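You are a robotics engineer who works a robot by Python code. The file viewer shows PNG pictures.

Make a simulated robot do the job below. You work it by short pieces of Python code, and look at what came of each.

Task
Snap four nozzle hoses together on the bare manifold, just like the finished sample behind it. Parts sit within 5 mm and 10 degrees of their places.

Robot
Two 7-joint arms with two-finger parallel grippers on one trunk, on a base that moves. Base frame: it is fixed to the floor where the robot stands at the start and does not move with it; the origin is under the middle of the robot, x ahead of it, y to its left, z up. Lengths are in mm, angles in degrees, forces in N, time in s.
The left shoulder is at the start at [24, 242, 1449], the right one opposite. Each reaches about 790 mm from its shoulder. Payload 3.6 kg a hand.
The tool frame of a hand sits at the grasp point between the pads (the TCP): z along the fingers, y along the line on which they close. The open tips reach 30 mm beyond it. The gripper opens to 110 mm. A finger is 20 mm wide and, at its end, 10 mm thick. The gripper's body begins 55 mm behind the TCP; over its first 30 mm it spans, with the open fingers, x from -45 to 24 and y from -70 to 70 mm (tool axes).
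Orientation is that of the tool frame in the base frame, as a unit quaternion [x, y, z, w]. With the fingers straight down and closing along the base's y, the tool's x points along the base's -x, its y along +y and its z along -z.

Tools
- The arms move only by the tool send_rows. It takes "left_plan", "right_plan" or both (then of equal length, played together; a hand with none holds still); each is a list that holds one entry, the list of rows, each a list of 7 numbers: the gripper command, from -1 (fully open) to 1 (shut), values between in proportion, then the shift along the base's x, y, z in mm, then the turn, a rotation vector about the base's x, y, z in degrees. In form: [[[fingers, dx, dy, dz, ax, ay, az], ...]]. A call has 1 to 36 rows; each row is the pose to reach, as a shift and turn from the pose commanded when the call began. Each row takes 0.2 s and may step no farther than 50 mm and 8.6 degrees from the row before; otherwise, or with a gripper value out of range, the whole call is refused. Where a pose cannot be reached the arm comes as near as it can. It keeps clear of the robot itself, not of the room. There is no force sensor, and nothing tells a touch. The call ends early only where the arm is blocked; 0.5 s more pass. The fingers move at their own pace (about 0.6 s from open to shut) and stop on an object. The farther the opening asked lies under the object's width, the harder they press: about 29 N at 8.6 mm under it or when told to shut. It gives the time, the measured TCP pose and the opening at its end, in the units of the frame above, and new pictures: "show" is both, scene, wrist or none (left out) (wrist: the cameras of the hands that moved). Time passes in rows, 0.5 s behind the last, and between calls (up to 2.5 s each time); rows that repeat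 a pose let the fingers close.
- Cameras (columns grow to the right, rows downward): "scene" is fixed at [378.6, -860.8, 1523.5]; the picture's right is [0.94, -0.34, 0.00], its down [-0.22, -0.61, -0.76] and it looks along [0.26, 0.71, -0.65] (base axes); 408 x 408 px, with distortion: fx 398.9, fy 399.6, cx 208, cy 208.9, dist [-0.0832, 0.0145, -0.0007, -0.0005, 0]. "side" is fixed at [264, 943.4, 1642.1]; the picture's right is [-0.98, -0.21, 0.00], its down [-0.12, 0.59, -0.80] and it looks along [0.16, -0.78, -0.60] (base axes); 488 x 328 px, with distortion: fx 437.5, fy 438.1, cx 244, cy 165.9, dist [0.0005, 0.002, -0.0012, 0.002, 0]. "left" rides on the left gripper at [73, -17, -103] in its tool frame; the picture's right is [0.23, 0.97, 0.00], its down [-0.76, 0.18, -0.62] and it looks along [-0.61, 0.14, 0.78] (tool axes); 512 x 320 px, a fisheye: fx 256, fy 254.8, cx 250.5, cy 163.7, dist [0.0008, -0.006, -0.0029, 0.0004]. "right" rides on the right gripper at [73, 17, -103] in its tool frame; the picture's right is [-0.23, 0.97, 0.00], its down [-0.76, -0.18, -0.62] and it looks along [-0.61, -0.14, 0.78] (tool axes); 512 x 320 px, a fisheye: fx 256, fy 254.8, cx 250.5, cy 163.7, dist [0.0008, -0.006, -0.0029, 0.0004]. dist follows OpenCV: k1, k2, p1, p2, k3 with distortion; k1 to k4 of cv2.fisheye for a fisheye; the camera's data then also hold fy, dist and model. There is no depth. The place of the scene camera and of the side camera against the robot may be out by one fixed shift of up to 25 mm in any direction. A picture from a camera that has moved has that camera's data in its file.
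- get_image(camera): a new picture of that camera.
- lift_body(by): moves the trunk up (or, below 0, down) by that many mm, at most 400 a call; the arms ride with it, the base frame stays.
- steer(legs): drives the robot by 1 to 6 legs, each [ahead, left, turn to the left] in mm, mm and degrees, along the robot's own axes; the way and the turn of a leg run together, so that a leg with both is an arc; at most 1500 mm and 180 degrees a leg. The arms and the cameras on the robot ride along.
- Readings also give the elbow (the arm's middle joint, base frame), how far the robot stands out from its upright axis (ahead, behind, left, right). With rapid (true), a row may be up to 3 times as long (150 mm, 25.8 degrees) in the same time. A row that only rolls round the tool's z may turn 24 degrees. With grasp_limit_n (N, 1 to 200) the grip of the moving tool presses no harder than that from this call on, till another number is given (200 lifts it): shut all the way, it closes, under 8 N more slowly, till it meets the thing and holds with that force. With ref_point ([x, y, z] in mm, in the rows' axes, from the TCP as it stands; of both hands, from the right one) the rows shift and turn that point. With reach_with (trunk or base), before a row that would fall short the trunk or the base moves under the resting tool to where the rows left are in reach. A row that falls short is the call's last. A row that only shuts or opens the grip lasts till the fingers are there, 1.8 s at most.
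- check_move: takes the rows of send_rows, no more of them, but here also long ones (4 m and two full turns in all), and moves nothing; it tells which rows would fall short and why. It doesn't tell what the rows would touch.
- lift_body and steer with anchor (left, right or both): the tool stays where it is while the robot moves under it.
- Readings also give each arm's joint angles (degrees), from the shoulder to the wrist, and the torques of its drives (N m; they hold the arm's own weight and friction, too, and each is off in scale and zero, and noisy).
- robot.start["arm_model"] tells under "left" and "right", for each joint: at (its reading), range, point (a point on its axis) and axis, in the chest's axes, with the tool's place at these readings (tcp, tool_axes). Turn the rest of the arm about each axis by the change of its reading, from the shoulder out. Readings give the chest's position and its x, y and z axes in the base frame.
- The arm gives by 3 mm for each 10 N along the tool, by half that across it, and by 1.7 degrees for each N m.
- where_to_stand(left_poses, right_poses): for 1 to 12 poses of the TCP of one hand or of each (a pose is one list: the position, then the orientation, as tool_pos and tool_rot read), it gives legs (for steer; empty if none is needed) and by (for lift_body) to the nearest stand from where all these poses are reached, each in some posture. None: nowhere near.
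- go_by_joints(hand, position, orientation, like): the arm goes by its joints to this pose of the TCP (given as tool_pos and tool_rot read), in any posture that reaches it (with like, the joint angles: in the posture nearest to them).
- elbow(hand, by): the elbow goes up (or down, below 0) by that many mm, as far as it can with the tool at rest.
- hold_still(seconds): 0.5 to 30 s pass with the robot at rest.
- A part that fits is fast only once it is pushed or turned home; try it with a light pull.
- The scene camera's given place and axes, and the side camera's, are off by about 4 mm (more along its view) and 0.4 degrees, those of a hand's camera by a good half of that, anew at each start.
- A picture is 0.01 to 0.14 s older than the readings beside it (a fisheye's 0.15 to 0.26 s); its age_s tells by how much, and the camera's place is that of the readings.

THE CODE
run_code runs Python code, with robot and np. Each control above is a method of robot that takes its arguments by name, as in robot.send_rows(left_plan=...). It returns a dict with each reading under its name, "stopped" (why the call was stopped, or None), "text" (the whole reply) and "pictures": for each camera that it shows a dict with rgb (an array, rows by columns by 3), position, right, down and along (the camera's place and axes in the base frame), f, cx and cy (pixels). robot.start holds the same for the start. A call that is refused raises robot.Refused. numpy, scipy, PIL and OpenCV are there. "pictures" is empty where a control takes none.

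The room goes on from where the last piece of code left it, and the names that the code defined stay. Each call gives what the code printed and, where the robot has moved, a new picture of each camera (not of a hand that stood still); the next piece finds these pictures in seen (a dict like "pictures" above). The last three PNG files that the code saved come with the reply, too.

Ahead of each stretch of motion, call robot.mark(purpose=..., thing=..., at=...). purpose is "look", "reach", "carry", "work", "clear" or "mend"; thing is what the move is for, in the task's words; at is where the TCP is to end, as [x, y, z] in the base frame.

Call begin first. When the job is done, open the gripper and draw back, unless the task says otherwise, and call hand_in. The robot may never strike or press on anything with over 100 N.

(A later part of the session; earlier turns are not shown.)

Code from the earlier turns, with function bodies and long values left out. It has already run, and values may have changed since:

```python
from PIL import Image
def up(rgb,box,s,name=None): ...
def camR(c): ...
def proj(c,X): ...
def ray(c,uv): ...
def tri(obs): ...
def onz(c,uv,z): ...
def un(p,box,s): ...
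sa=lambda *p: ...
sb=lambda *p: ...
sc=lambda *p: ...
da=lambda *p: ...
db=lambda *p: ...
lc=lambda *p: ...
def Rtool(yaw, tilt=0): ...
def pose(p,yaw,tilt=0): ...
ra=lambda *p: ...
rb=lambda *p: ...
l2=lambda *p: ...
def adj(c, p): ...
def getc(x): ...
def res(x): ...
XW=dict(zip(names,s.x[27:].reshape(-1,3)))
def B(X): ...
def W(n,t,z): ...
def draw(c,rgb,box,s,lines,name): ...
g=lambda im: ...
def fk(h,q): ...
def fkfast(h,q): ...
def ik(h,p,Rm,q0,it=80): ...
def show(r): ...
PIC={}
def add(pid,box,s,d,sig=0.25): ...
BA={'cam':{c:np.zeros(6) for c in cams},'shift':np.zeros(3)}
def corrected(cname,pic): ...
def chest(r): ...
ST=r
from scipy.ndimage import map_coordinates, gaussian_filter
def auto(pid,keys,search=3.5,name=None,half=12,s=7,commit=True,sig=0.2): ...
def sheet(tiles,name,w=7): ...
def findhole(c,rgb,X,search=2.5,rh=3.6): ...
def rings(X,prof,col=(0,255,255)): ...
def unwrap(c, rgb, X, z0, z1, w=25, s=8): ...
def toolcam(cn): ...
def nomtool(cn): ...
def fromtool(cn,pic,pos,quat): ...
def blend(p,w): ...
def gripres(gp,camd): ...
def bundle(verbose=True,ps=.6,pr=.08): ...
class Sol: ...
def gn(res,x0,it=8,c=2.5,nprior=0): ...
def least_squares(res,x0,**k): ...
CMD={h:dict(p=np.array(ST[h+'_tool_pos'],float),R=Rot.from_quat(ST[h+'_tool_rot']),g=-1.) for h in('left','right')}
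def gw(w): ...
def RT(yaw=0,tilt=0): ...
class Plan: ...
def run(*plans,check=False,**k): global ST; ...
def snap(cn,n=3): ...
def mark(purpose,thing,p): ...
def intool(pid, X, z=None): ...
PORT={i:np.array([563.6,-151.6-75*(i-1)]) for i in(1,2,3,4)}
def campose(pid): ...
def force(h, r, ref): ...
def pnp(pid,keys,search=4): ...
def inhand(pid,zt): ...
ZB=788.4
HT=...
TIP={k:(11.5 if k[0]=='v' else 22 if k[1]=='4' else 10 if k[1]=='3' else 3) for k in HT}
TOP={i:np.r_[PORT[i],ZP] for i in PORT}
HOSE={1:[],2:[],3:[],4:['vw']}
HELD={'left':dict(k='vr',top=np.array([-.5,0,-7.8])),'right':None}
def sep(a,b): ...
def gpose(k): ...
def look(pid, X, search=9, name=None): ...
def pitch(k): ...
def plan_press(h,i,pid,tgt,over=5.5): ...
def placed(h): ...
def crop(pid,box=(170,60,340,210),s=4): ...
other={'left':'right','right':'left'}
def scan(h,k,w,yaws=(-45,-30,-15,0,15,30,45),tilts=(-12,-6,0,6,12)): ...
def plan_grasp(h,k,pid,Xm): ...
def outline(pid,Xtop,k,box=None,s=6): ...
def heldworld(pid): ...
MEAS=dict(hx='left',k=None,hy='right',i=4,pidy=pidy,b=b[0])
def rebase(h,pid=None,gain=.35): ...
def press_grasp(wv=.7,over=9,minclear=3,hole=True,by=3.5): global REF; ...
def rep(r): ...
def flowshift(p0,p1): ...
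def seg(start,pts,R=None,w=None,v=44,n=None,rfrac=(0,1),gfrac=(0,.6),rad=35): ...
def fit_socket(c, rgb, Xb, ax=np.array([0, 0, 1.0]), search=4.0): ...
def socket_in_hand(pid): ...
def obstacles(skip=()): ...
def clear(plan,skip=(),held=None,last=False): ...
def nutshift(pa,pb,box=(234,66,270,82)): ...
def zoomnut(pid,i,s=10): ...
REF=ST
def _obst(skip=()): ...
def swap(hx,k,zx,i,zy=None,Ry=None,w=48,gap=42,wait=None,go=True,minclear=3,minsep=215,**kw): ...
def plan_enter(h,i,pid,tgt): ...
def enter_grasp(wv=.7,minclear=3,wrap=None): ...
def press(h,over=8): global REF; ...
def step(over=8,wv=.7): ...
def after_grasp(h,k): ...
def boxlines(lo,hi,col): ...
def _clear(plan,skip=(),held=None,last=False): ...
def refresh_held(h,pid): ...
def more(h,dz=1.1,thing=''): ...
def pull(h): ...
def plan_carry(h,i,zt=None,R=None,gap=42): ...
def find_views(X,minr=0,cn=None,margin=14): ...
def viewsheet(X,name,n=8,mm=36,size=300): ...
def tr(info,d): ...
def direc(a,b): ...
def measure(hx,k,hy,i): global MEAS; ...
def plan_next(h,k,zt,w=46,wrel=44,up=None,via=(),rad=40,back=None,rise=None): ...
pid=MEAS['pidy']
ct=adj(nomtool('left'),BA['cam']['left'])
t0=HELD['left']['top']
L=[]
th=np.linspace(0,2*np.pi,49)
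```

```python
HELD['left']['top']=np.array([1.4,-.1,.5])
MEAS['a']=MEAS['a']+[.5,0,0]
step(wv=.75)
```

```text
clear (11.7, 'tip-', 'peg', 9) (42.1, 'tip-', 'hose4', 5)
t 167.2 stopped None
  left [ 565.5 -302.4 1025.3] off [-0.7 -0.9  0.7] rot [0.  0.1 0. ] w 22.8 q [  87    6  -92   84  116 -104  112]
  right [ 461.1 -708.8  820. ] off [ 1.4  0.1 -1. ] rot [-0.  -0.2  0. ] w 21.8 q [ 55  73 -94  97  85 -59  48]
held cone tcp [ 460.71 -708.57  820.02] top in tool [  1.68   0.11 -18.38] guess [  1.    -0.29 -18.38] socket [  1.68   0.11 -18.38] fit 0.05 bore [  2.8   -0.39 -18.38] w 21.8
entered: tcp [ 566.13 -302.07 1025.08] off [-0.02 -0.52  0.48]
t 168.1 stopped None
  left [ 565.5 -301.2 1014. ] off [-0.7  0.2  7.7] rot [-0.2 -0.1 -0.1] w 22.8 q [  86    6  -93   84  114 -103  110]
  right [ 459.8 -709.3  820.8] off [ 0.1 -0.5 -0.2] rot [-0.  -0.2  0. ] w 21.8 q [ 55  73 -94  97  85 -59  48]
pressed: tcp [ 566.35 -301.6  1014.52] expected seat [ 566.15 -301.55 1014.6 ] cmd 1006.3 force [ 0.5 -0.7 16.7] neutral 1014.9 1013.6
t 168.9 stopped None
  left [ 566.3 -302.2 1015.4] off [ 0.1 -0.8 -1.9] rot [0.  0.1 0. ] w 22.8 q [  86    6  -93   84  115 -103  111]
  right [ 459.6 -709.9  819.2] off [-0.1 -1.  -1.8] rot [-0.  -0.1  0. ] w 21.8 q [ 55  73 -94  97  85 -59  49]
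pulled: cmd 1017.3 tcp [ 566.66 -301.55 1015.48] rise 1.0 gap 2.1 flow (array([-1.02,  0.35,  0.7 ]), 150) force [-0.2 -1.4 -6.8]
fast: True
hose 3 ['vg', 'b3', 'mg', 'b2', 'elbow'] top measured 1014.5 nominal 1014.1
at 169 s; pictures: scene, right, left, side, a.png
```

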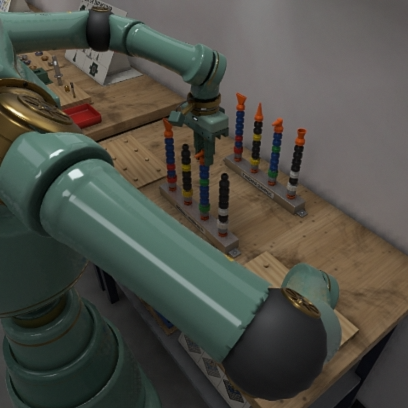

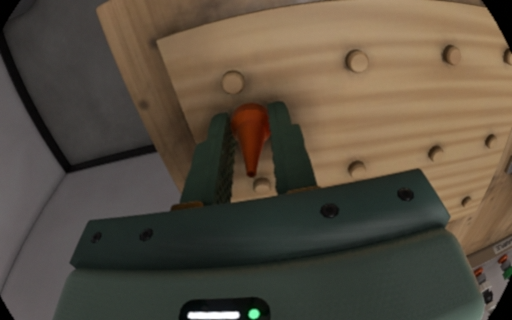

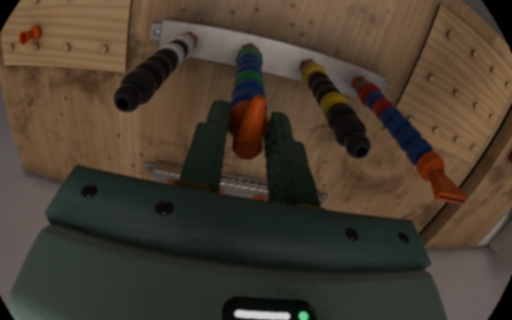

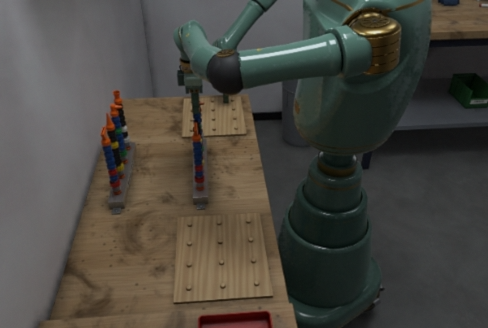

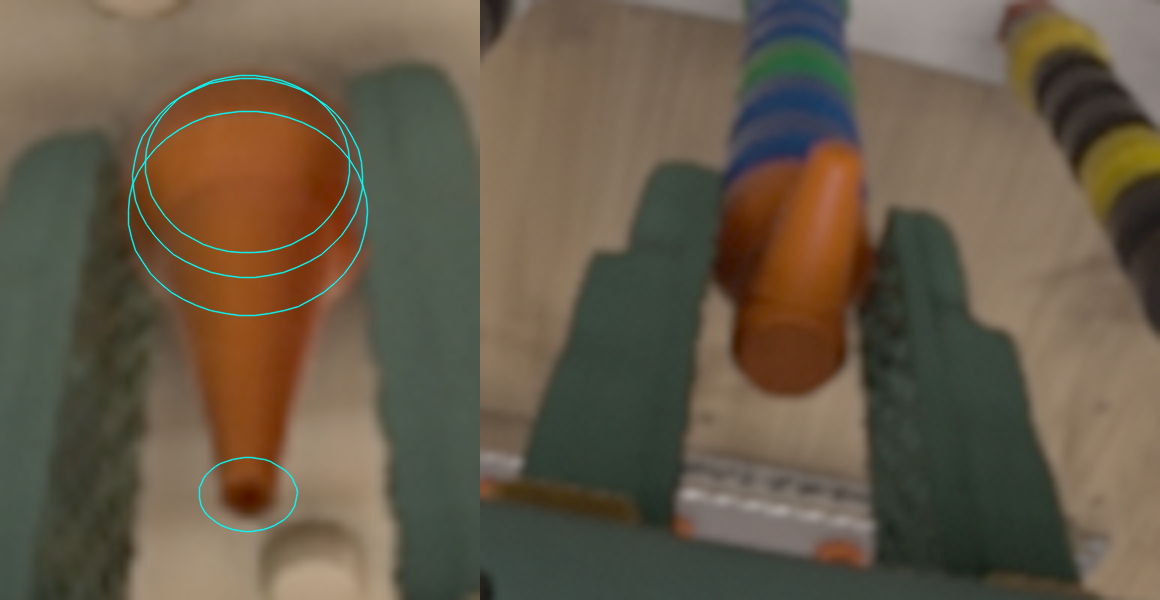

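```python
c=B(CMD['left']['p'])
pl=Plan('left').grip(44,1).go((c[0],c[1],1085),(500,-170,1088),(440,30,1085),w=110,gfrac=(.45,.9),rad=35)
VIA=[(490,-500,1060)]; pr=plan_carry('right',2,1076,None,44); VIA=[]
while sep(pl,pr)<250: pr.rows=[pr.start]+pr.rows
pr.wait(1); print(clear(pl),clear(pr,held=HELD['right']),sep(pl,pr),len(pl.rows),len(pr.rows)); run(pl,pr,check=True)
assert clear(pl)[0]>4 and clear(pr,held=HELD['right'])[0]>10
mark('carry','cone nozzle to hose 2 (left hand lets go and draws back)',pr)
run(pl,pr)
def measure1(hy,i):
    global MEAS
    pidy=snap(hy); b=look(pidy,W(*TOP[i])); print('hose',i,b[:3],'tcp',campose(pidy),'model',TOP[i]); refresh_held(hy,pidy)
    Image.fromarray(np.hstack([outline(pidy,heldworld(pidy),HELD[hy]['k']),b[3]])).save('a.png'); MEAS=dict(hx=other[hy],k=None,hy=hy,i=i,pidy=pidy,b=b[0])
measure1('right',2)
```

```text
(7.9, 'tip+', 'hose3', 1) (25.0, 'part', 'hose3', 14) 286 14 21
21 every row is in reach
t 173.3 stopped None
  left [ 438.2   31.4 1086.4] off [-1.8  1.4  1.4] rot [-0.2  0.1 -0.1] w 110.2 q [  93   77  -89  137  125 -109   95]
  right [ 566.7 -227.1 1068.6] off [ 0.6 -0.4 -0.1] rot [ 0.1  0.1 -0.1] w 21.9 q [  91    4  -90   83  122 -109  114]
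hose 2 (array([ 565.49, -226.31,  993.1 ]), np.float64(0.79), np.False_) tcp [ 565.81 -227.08 1068.97] model [ 564.4 -226.6  993.1]
in hand [array([  1.7,   0.1, -18.4]), array([  1.7,   0.1, -18.4])] fit 0.09
at 173 s; pictures: scene, right, left, side, a.png
```

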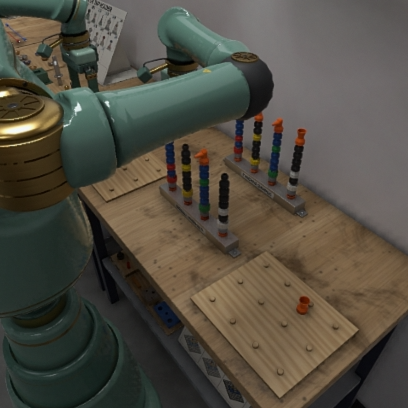

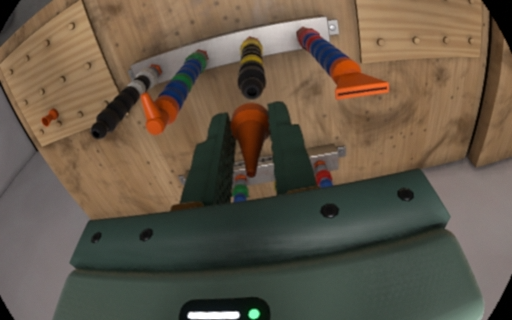

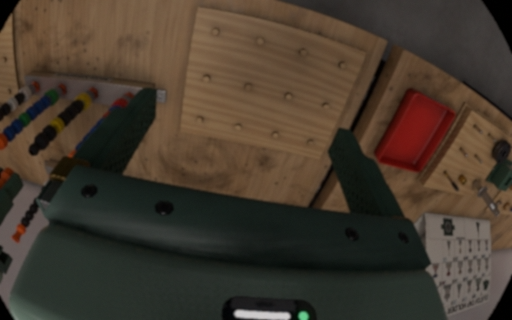

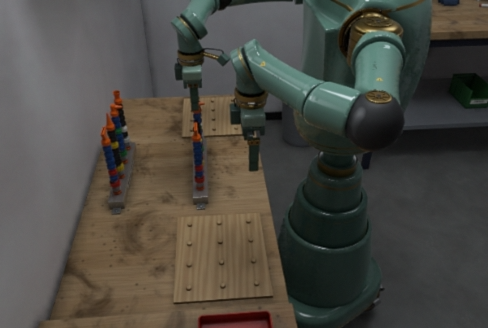

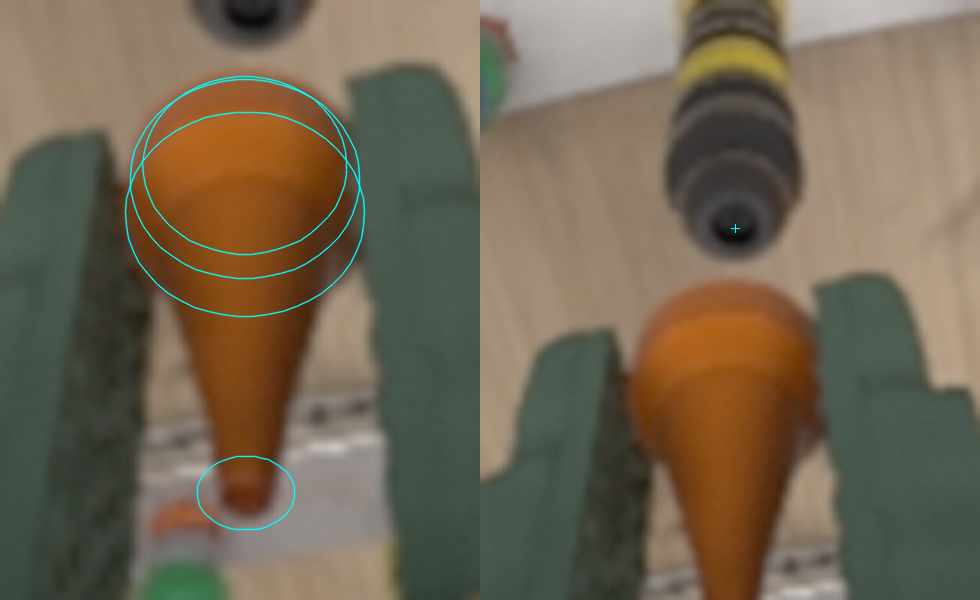

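```python
step(wv=.75)
```

```text
t 174.9 stopped None
  left [ 438.2   31.3 1086.4] off [-1.8  1.3  1.4] rot [-0.2  0.1 -0.1] w 110.2 q [  93   77  -89  137  125 -109   95]
  right [ 566.6 -225.5 1020.2] off [-0.3  1.  -2.5] rot [ 0.1  0.1 -0.1] w 21.9 q [  86    3  -91   81  115 -105  111]
entered: tcp [ 567.55 -225.31 1020.97] off [ 0.66  1.16 -1.76]
t 175.8 stopped None
  left [ 435.9   31.6 1087.4] off [-4.1  1.6  2.4] rot [-0.2  0.  -0.1] w 110.2 q [  93   77  -89  137  125 -109   95]
  right [ 566.  -227.  1013.8] off [-0.7 -0.1  8. ] rot [ 0.2 -0.1  0. ] w 21.8 q [  85    3  -92   81  113 -104  111]
pressed: tcp [ 565.88 -225.58 1013.16] expected seat [ 566.89 -226.47 1012.72] cmd 1005.8 force [-0.2  1.  16.2] neutral 1014.9 1012.8
t 176.4 stopped None
  left [ 439.7   30.1 1085.3] off [-0.3  0.1  0.3] rot [-0.2  0.1 -0.1] w 110.2 q [  93   77  -89  137  125 -110   95]
  right [ 566.5 -226.6 1013.6] off [-0.1  0.3 -3.4] rot [0.  0.1 0.1] w 21.8 q [  85    3  -92   81  114 -104  111]
pulled: cmd 1017.0 tcp [ 567.15 -226.13 1014.33] rise 1.2 gap 1.6 flow (array([-1.03,  0.46,  0.87]), 150) force [-1.2  0.5 -6.9]
fast: True
hose 2 ['vy', 'k3', 'my', 'k2', 'cone'] top measured 1032.1 nominal 1031.1
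at 176 s; pictures: scene, right, side, a.png
```

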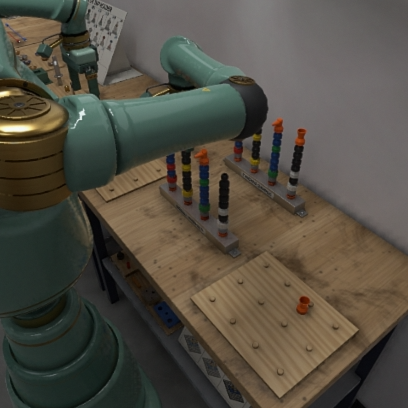

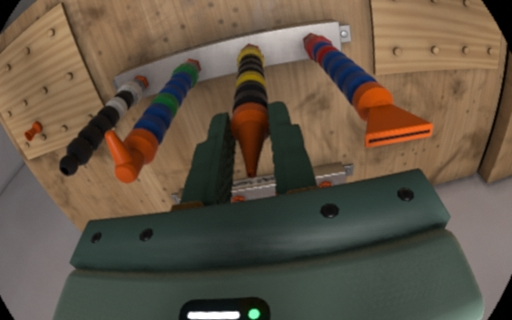

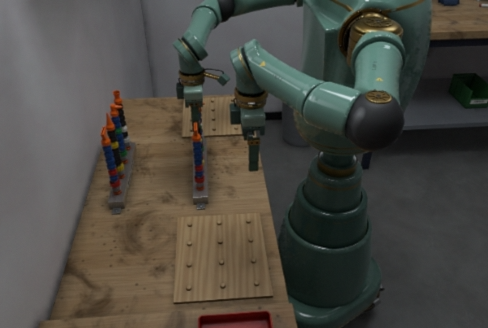

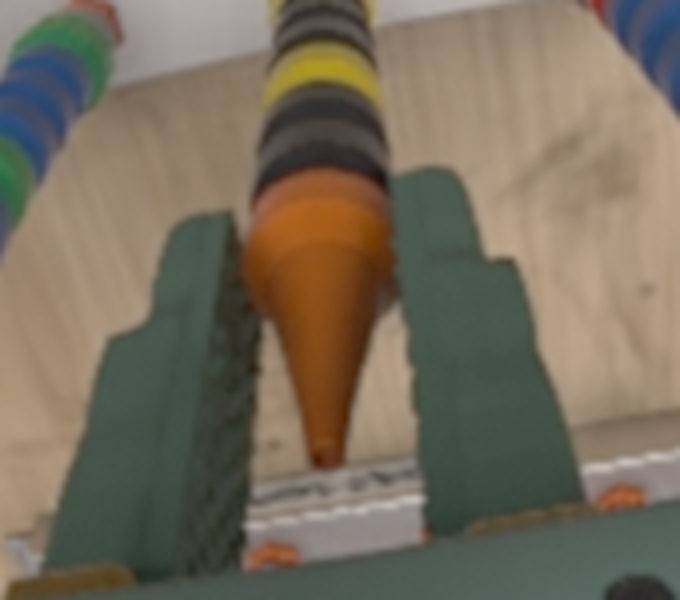

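```python
XW['flare']=W(564.3,-645,828.4)
pr=plan_next('right','flare',915,w=44,rise=1088,via=[(564,-430,1070)],rad=35).wait(1)
print(clear(pr),len(pr.rows)); run(pr,check=True); assert clear(pr)[0]>4
mark('reach','flare nozzle',pr); run(pr)
pidx=snap('right'); c=corrected(*PIC[pidx]); X0=W(*B(XW['flare'])[:2],ZB)
X,e=fit_socket(c,PIC[pidx][1]['rgb'],X0); X,e=fit_socket(c,PIC[pidx][1]['rgb'],X,search=2.5); d=(c['position']-X)*[1,1,0]; X=X-.8*d/np.linalg.norm(d)
print(B(X),e,campose(pidx)); Image.fromarray(outline(pidx,X+[0,0,40],'flare')).save('a.png')
```

```text
(5.7, 'tip+', 'hose2', 4) 20
20 every row is in reach
t 180.8 stopped None
  left [ 439.5   29.9 1085.4] off [-0.5 -0.1  0.4] rot [-0.2  0.  -0.1] w 110.2 q [  94   77  -89  137  125 -110   95]
  right [ 564.8 -645.9  870.9] off [ 0.5 -0.9  0.5] rot [ 0.1  0.1 -0.3] w 44.0 q [ 61  59 -83  89  96 -80  56]
[ 568.42 -642.01  788.4 ] 0.07559002089652833 [ 565.2  -645.17  870.47]
at 181 s; pictures: scene, right, side, a.png
```

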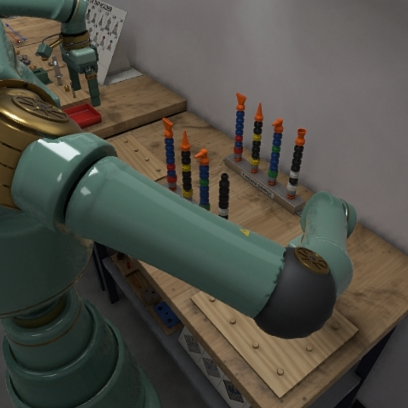

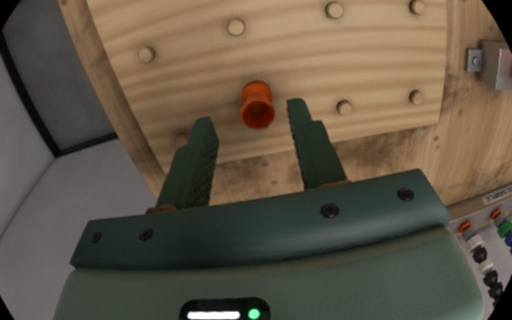

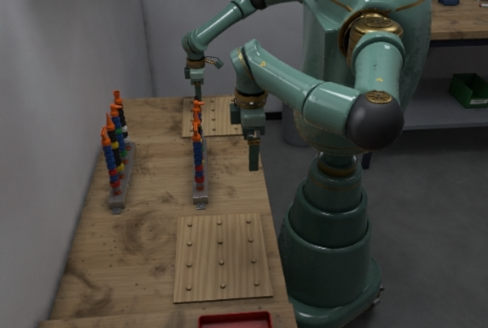

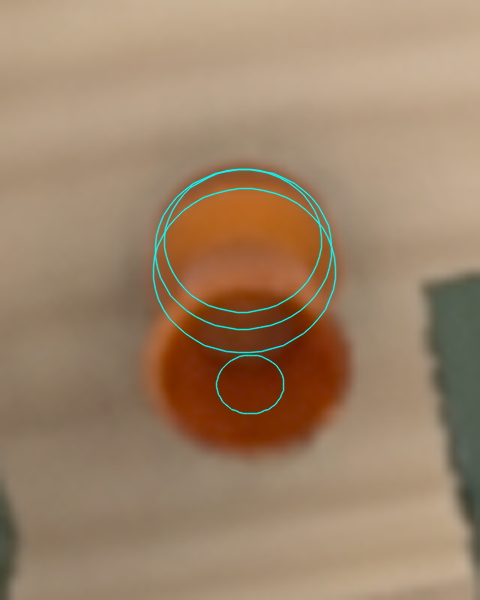

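```python
pr=plan_grasp('right','flare',pidx,np.array([568.0,-642.2,ZB])); print(clear(pr,['flare'])); assert clear(pr,['flare'])[0]>3
mark('reach','flare nozzle',pr); run(pr); after_grasp('right','flare')
pg=[p for p in PIC if p.startswith('right')][-1]; Image.fromarray(outline(pg,heldworld(pg),'flare')).save('a.png')
```

```text
(11.8, 'tip-', 'peg', 9)
t 183.0 stopped None
  left [ 439.5   29.9 1085.4] off [-0.5 -0.1  0.4] rot [-0.2  0.1 -0.1] w 110.2 q [  94   77  -89  137  125 -110   95]
  right [ 566.8 -641.8  820.6] off [-1.2  0.4 -0.4] rot [ 0.1  0.2 -0.3] w 21.8 q [ 56  54 -83  80  91 -74  52]
held flare tcp [ 567.01 -641.82  820.9 ] top in tool [-0.98 -0.08 -7.5 ] guess [-0.99 -0.38 -7.5 ] socket [-0.98 -0.08 -7.5 ] fit 0.06 bore [ 6.83  1.82 -7.5 ] w 21.8
at 183 s; pictures: scene, right, side, a.png
```

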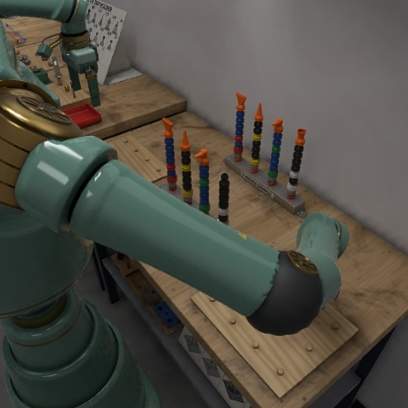

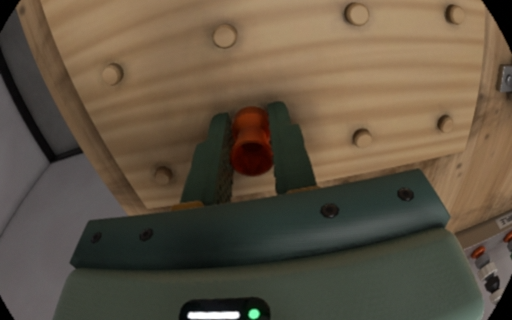

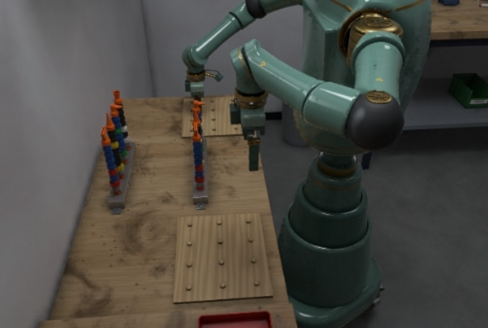

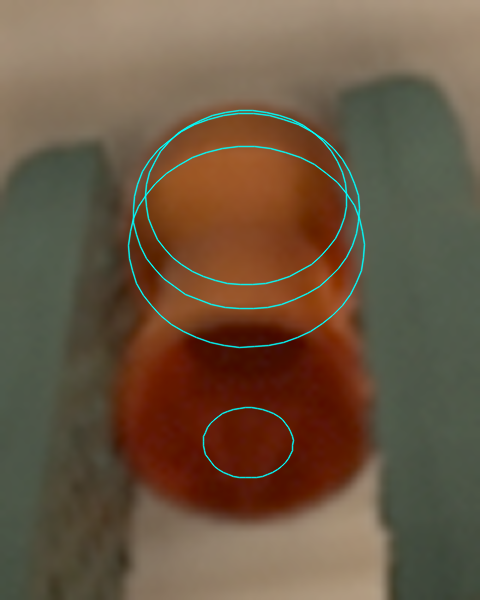

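```python
HT['flare']=36.5; HELD['right']['top'][2]+=3.5
VIA=[(566,-480,1066)]; pr=plan_carry('right',4,None,None,44).wait(1); VIA=[]
print(clear(pr,held=HELD['right']),len(pr.rows)); run(pr,check=True); assert clear(pr,held=HELD['right'])[0]>10
mark('carry','flare nozzle to hose 4',pr); run(pr); measure1('right',4)
```

```text
(43.3, 'part', 'hose4', 11) 14
14 every row is in reach
t 186.0 stopped None
  left [ 439.5   29.9 1085.4] off [-0.5 -0.1  0.4] rot [-0.2  0.  -0.1] w 110.2 q [  94   77  -89  137  125 -110   95]
  right [ 562.7 -374.8 1070.2] off [-0.5  1.3  0.6] rot [ 0.1  0.2 -0.3] w 21.8 q [  90   30  -88  104  123 -110  110]
hose 4 (array([ 564.72, -376.56,  993.1 ]), np.float64(0.74), np.False_) tcp [ 563.18 -374.57 1069.94] model [ 564.2 -376.2  993.1]
in hand [array([-1. , -0.1, -4. ]), array([-1. , -0.1, -4. ])] fit 0.05
at 186 s; pictures: scene, right, side, a.png
```

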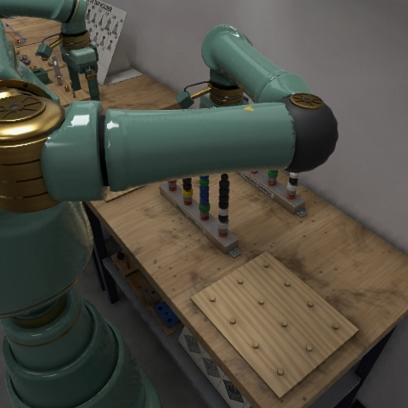

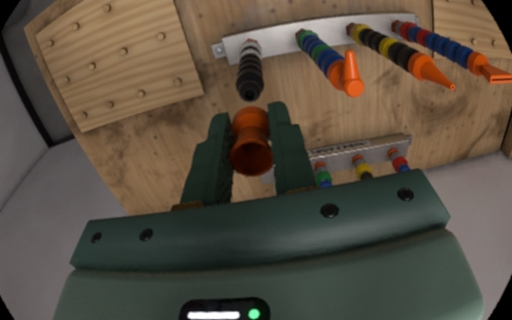

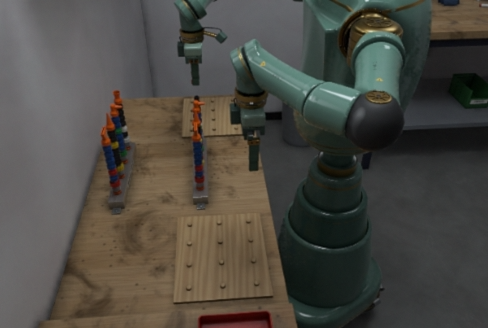

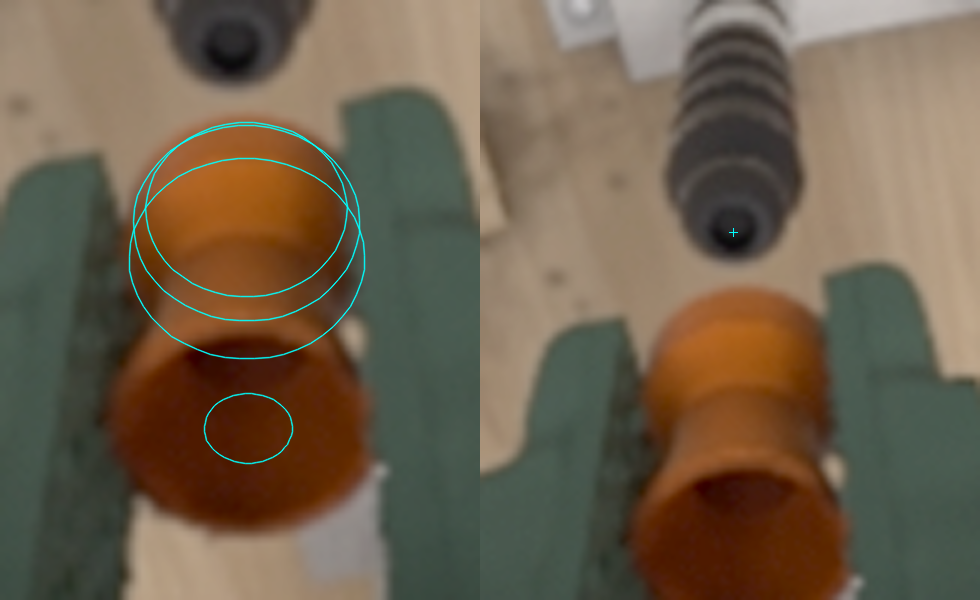

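```python
step(wv=.75)
```

```text
t 187.3 stopped None
  left [ 439.5   29.9 1085.4] off [-0.5 -0.1  0.4] rot [-0.2  0.1 -0.1] w 110.2 q [  94   77  -89  137  125 -110   95]
  right [ 560.7 -376.8 1022.6] off [-2.9 -0.4 -1. ] rot [ 0.1  0.2 -0.3] w 21.8 q [  84   30  -89  103  115 -106  107]
entered: tcp [ 561.94 -376.23 1022.39] off [-1.65  0.14 -1.2 ]
t 188.2 stopped None
  left [ 435.4   31.9 1086.6] off [-4.6  1.9  1.6] rot [-0.2  0.  -0.1] w 110.2 q [  93   77  -89  137  125 -110   95]
  right [ 562.5 -376.6 1012.2] off [-1.8 -0.2  5.9] rot [ 0.1  0.1 -0.3] w 21.8 q [  82   30  -88  102  113 -106  106]
pressed: tcp [ 563.02 -376.28 1012.57] expected seat [ 563.59 -376.36 1013.6 ] cmd 1006.3 force [ 1.2  0.5 10.5] neutral 1014.0 1010.9
t 188.9 stopped None
  left [ 437.9   32.3 1087.5] off [-2.1  2.3  2.5] rot [-0.2  0.1 -0.1] w 110.2 q [  94   77  -89  137  125 -110   96]
  right [ 563.  -376.1 1012.6] off [-1.2  0.3 -3.1] rot [ 0.1  0.6 -0.6] w 21.8 q [  83   30  -88  102  114 -107  107]
pulled: cmd 1015.7 tcp [ 563.55 -376.15 1012.93] rise 0.4 gap 2.1 flow (array([-0.34,  0.56,  1.37]), 150) force [-1.7 -0.4 -3.9]
fast: True
hose 4 ['vw', 'k1', 'mw', 'k4', 'flare'] top measured 1016.8 nominal 1017.6
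at 189 s; pictures: scene, right, side, a.png
```

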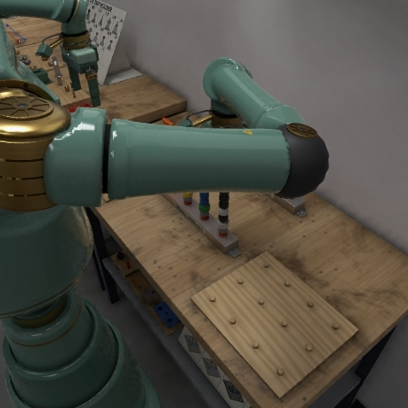

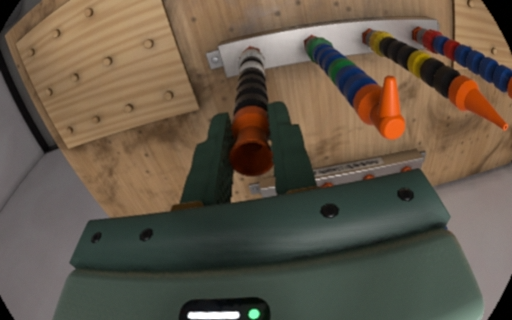

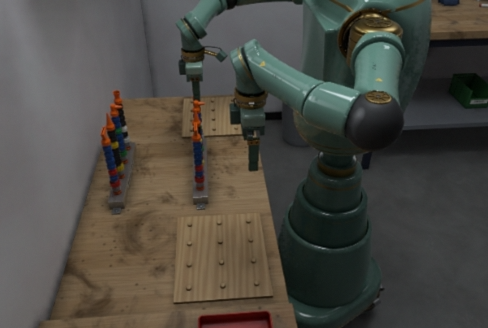

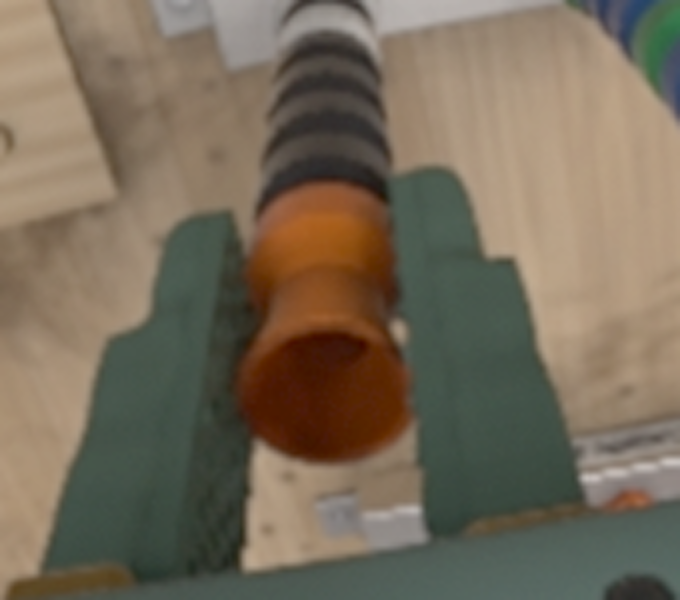

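```python
more('right',1.2,'flare nozzle'); print(ST['right_joint torques'],REF['right_joint torques'])
```

```text
t 189.9 stopped None
  left [ 437.7   32.3 1087.5] off [-2.3  2.3  2.5] rot [-0.2  0.1 -0.1] w 110.2 q [  93   77  -89  137  125 -110   95]
  right [ 564.2 -377.4 1017.5] off [-0.  -0.9  0.6] rot [ 0.1  0.5 -0.4] w 21.8 q [  83   30  -88  102  114 -107  107]
cmd 1016.9418326336474 [ 563.55 -376.15 1012.93] [ 564.22 -377.05 1017.85] (array([-0.35, -1.09,  5.7 ]), 150) [0.9 0.7 0.7]
[15.39, 1.25, 6.87, 0.5, 0.24, 0.09, 0.05] [15.9, 1.03, 7.34, 0.35, 0.18, 0.09, 0.09]
at 190 s; pictures: scene, right, side
```

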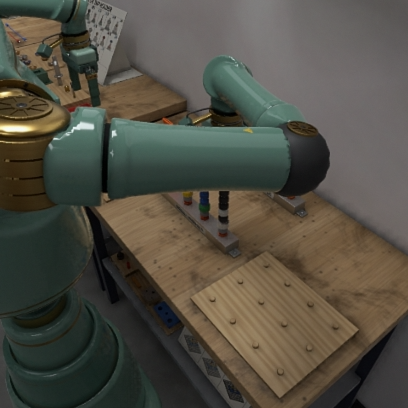

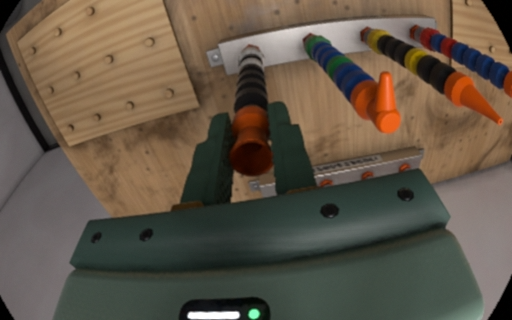

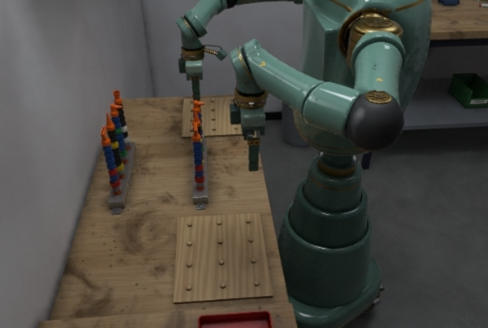

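```python
rp=[p for p in PIC if p.startswith('right')]; pa,pb=rp[-2],snap('right',5)
Image.fromarray(np.hstack([crop(p,(225,35,280,135),10) for p in(pa,pb)])).save('a.png')
ps=snap('scene',8); c=corrected(*PIC[ps]); rgb=g(PIC[ps][1]['rgb'])
old=[p for p in PIC if p.startswith('scene')]; print(old)
Image.fromarray(np.hstack([unwrap(c,g(PIC[old[2]][1]['rgb']),W(*PORT[4],0),795,960,22,6)]+[unwrap(c,rgb,W(*p,0),795,960,22,6) for p in(PORT[4],PORT[3])])).save('b.png')
pl_=snap('left',6); ps2=snap('side',6)
Image.fromarray(np.hstack([unwrap(corrected(*PIC[p]),g(PIC[p][1]['rgb']),W(*PORT[4],0),795,1040,25,4) for p in(pl_,ps2)])).save('c.png')
```

```text
['scene0', 'scene66', 'scene67', 'scene70', 'scene85', 'scene108', 'scene189']
at 190 s; pictures: a.png, b.png, c.png
```

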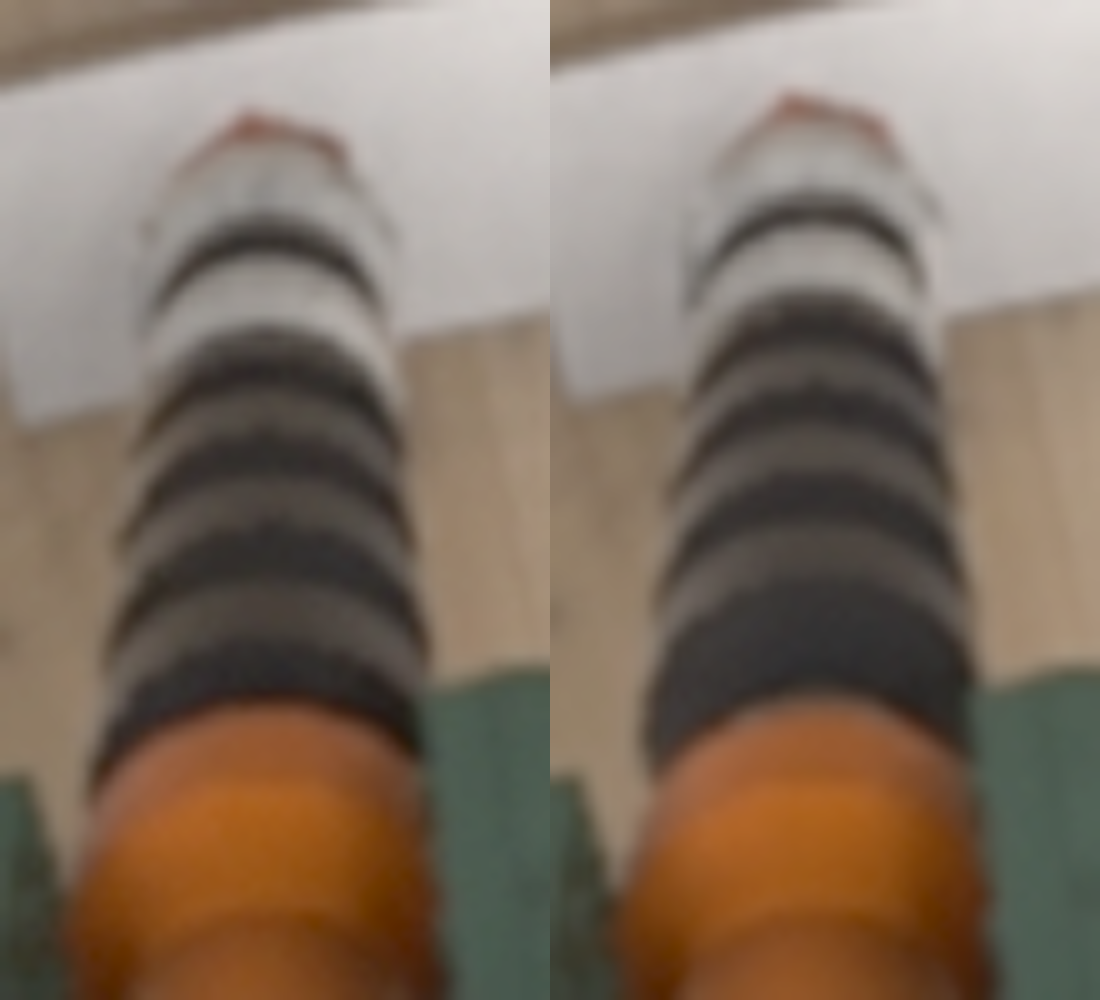

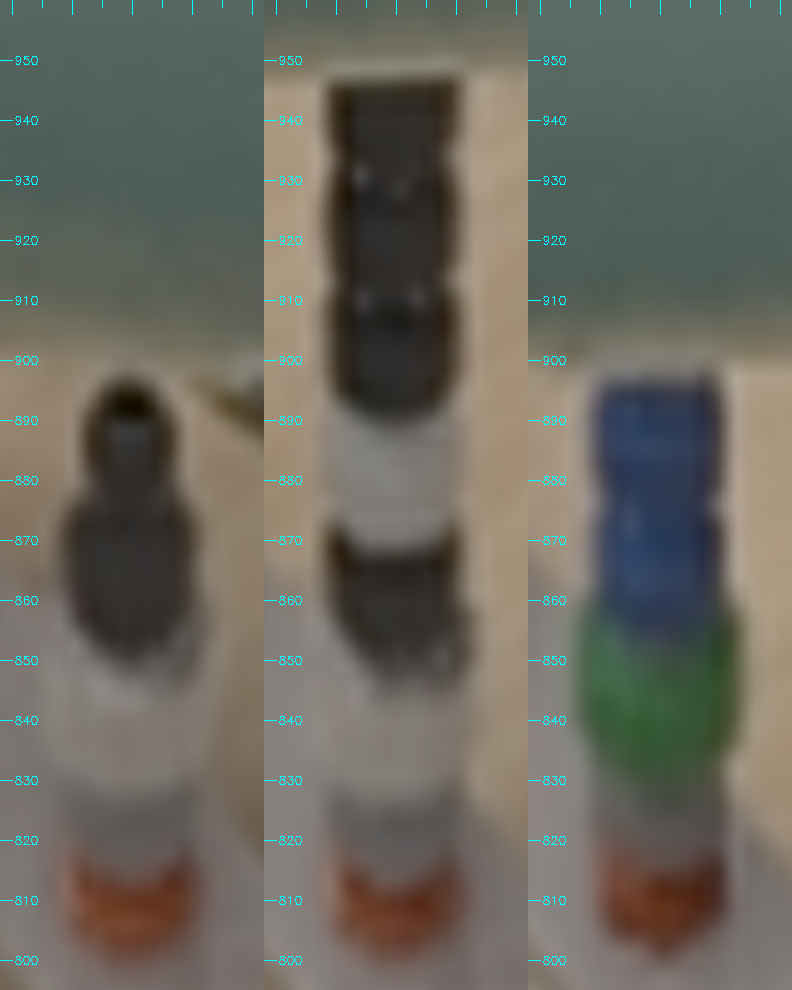

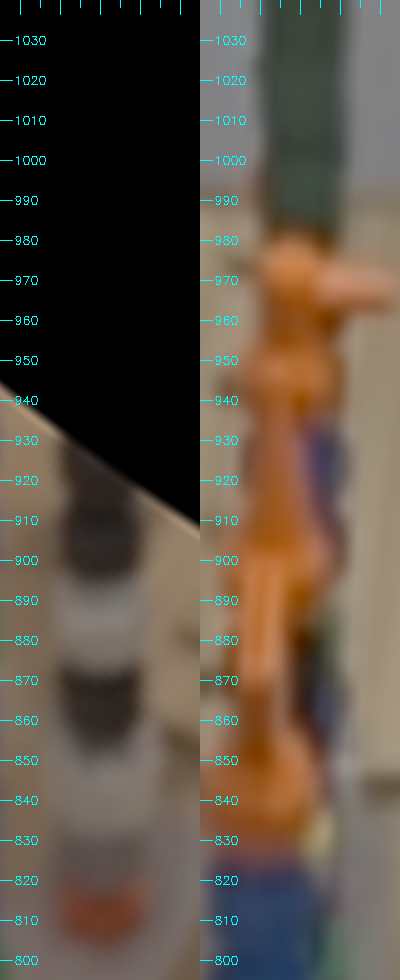

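```python
REF=ST; R=CMD['right']['R']; p=Plan('right'); p.rows=[(W(563.9,-376.2,z),R,1.) for z in(1012,1006.5,1003.3)]
mark('mend','flare nozzle: press home on hose 4 again',p); run(p)
p0=snap('right',3); z0=campose(p0); print(z0,force('right',ST,REF))
p=Plan('right'); p.rows=[(W(563.9,-376.2,z),R,1.) for z in(1010.5,1014,1014)]
mark('work','flare nozzle: light pull to test the snap',p); run(p)
pid=snap('right',3); print(campose(pid),flowshift(p0,pid),force('right',ST,REF),ST['right_joint torques'],REF['right_joint torques'])
Image.fromarray(np.hstack([crop(p_,(225,35,280,135),8) for p_ in(pa,p0,pid)])).save('a.png')
```

```text
t 190.8 stopped None
  left [ 436.    31.6 1086.2] off [-4.   1.6  1.2] rot [-0.2  0.  -0.1] w 110.2 q [  93   77  -89  137  125 -110   95]
  right [ 563.1 -375.5 1010.4] off [-0.8  0.7  7.1] rot [ 0.1 -0.2 -0.4] w 21.8 q [  82   30  -89  102  112 -106  107]
[ 562.71 -375.13 1010.99] [ 1.4 -1.1 13.3]
t 191.4 stopped None
  left [ 438.7   31.6 1085.8] off [-1.3  1.6  0.8] rot [-0.2  0.1 -0.1] w 110.2 q [  94   77  -89  137  125 -110   96]
  right [ 564.3 -376.8 1011.3] off [ 0.4 -0.6 -2.7] rot [ 0.4  0.4 -0.6] w 21.8 q [  83   30  -89  102  113 -106  106]
[ 564.02 -377.05 1011.23] (array([ 1.  , -1.86,  1.21]), 150) [-0.2  1.6 -8.8] [18.84, 1.64, 9.44, 0.6, 0.24, -0.47, -0.03] [15.39, 1.25, 6.87, 0.5, 0.24, 0.09, 0.05]
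at 191 s; pictures: scene, right, side, a.png
```

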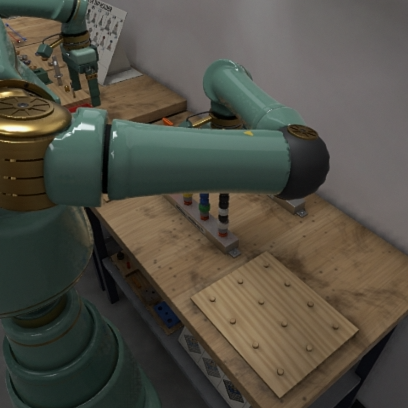

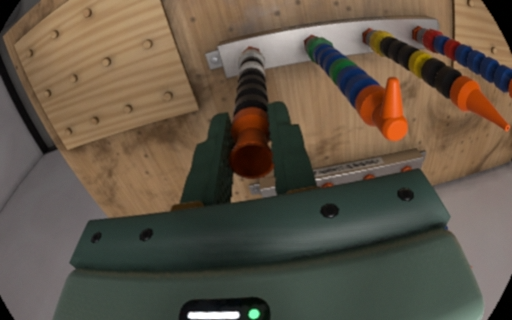

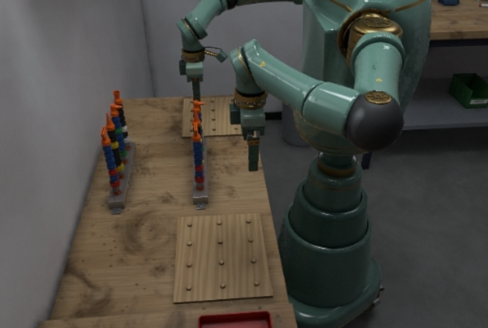

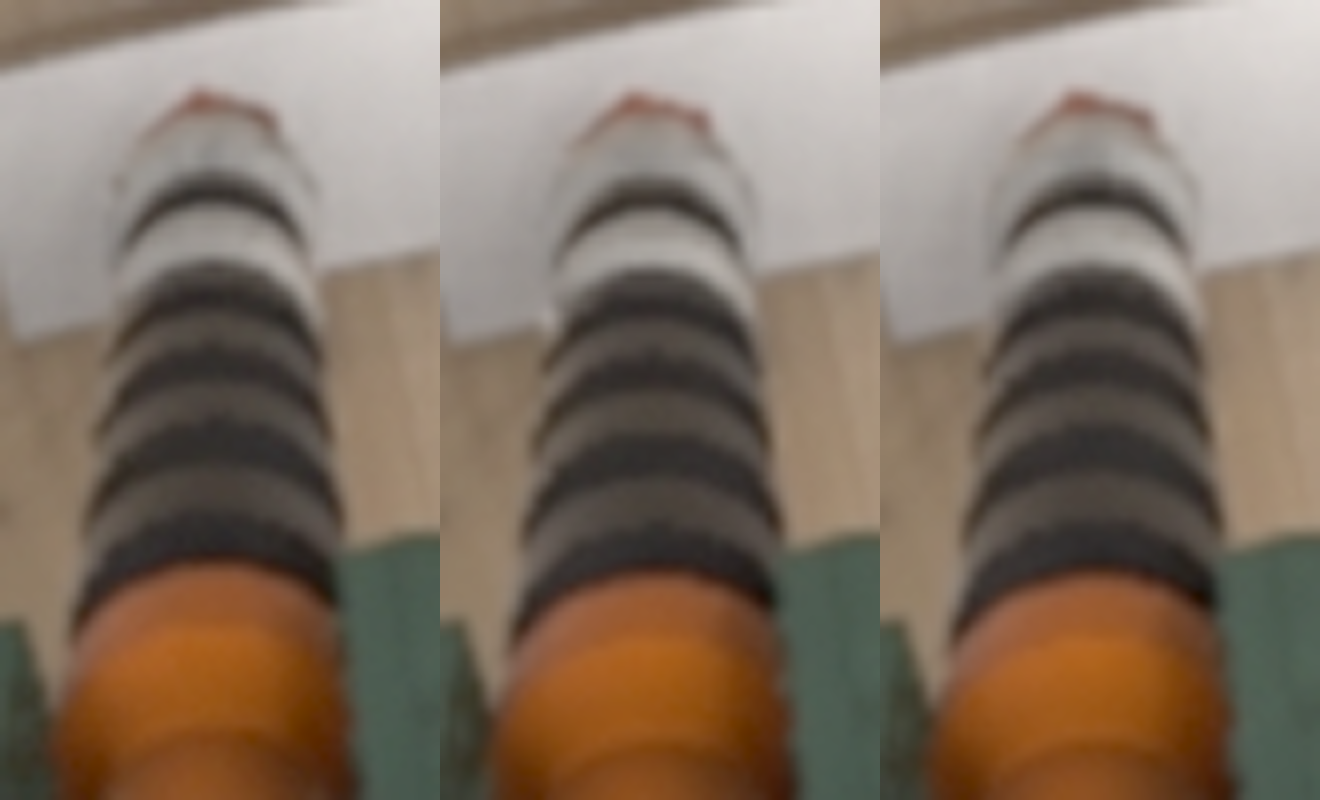

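```python
ids=[p for p in PIC if p.startswith('right') and 79<=int(p[5:])<=87]; print([(p,campose(p).round(1)) for p in ids])
def edges(pid,x0=243,x1=256,y0=74,y1=125):
    im=PIC[pid][1]['rgb'].astype(float)[y0:y1,x0:x1].mean(1); ch=im/im.sum(1,keepdims=True)
    yy=np.arange(0,y1-y0-1,.05); f=lambda v:map_coordinates(v,[yy],order=3,mode='nearest')
    red=f(ch[:,0]-ch[:,2]); gr=f(ch[:,1]-.5*(ch[:,0]+ch[:,2])); bl=f(ch[:,2]-ch[:,1])
    m=yy<17; w=np.clip(red[m]-.5*red[m].max(),0,None); nut=(w*yy[m]).sum()/w.sum()
    dg=np.gradient(gr); m=(yy>14)&(yy<23); e1=yy[m][dg[m].argmax()]
    db=np.gradient(bl); m=(yy>30)&(yy<44); e2=yy[m][db[m].argmax()]
    return np.round([y0+nut,y0+e1,y0+e2,e1-nut,e2-nut],2)
for p in ids[1:]: print(p,edges(p))
Image.fromarray(np.hstack([crop(p,(228,74,275,135),6) for p in ids[1:6]])).save('a.png')
```

```text
[('right79', array([ 564.5, -299.9,  906.1])), ('right80', array([ 565.7, -300.8,  880. ])), ('right81', array([ 565.6, -300.9,  881.8])), ('right82', array([ 565.5, -300.5,  881.8])), ('right83', array([ 564.8, -300.8,  881.8])), ('right84', array([ 564.7, -300.8,  881.8])), ('right86', array([ 565. , -301. ,  881.6]))]
right80 [ 83.05  91.7  108.5    8.65  25.45]
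right81 [ 84.33  93.5  110.65   9.17  26.32]
right82 [ 84.19  93.55 110.65   9.36  26.46]
right83 [ 84.31  93.7  111.25   9.39  26.94]
right84 [ 84.28  93.85 111.15   9.57  26.87]
right86 [ 84.38  93.7  111.2    9.32  26.82]
at 191 s; pictures: a.png
```

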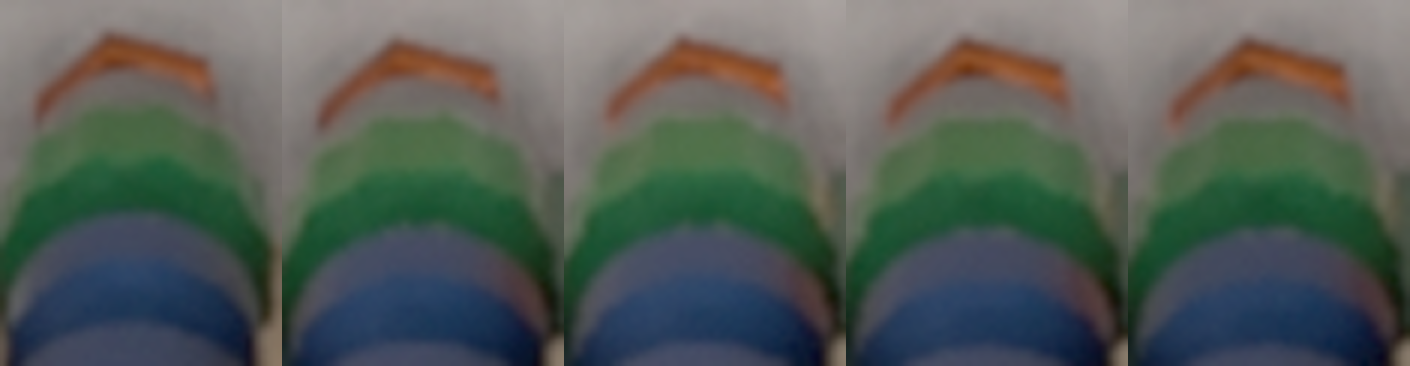

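```python
import inspect
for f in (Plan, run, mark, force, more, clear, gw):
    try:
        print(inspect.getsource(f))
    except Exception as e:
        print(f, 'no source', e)
print({h:(B(CMD[h][0]) if isinstance(CMD[h],(list,tuple)) else CMD[h]) for h in CMD})
print(ST.keys() if hasattr(ST,'keys') else ST)
```

```text
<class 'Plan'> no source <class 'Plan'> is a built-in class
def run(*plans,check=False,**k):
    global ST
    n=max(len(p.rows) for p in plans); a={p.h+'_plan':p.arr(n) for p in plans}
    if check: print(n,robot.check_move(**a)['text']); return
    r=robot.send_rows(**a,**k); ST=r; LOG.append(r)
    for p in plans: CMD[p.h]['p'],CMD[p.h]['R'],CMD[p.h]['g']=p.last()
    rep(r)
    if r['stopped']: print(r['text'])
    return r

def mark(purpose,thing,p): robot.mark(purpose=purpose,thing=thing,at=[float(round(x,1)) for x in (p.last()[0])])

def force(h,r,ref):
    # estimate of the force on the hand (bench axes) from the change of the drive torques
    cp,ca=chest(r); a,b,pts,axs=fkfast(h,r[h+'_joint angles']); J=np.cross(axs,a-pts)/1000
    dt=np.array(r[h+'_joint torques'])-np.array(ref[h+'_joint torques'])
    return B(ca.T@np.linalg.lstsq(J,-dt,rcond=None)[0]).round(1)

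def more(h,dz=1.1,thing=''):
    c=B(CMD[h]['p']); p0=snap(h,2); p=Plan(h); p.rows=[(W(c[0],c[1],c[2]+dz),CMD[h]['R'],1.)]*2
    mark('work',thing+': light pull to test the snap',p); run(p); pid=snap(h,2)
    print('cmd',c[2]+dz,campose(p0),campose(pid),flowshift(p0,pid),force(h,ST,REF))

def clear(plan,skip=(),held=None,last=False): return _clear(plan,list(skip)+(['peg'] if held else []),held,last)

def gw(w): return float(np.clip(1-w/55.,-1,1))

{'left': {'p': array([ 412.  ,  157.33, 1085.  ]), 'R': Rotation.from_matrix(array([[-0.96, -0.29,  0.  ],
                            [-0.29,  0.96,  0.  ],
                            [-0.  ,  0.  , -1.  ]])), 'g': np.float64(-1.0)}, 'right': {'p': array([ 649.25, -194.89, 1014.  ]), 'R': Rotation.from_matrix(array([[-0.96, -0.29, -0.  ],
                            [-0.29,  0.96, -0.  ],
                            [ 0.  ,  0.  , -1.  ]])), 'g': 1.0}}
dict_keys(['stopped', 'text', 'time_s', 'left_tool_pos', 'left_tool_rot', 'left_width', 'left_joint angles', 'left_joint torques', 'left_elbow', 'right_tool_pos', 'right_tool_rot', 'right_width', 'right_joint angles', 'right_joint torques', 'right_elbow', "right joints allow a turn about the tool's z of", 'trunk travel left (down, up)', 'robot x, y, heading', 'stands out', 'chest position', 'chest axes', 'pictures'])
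at 191 s; pictures: none, as the robot has not moved
```

```python
import dis
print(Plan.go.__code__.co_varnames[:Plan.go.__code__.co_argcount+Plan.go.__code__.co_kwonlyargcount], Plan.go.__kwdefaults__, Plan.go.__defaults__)
c=B(CMD['right']['p']); R0=CMD['right']['R']
p=Plan('right'); p.rows=[(W(c[0],c[1],1011.0),R0,1.)]
p.grip(44,1)
p.go((c[0],c[1],1062),(566,-301.5,1062),(566,-301.5,1052),R=RT(0,0),w=44,rad=8)
for r in p.rows: print(B(r[0]).round(1), round(float(r[2]),2), np.degrees((r[1]*R0.inv()).magnitude()).round(1))
print(clear(p,skip=()))
print(HOSE, TOP, PORT)
```

```text
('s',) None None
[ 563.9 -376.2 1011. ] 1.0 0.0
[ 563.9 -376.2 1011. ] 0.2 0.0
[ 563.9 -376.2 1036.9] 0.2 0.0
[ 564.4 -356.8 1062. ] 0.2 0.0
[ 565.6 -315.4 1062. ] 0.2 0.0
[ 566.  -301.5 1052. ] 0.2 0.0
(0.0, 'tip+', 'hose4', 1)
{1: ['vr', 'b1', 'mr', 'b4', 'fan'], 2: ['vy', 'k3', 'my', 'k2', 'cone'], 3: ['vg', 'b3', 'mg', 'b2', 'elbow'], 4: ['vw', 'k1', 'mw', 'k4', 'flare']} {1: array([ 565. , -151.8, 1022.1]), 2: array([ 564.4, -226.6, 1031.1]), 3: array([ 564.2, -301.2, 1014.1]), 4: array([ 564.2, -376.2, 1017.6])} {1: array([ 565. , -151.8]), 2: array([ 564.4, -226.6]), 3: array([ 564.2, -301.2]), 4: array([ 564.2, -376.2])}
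at 191 s; pictures: none, as the robot has not moved
```

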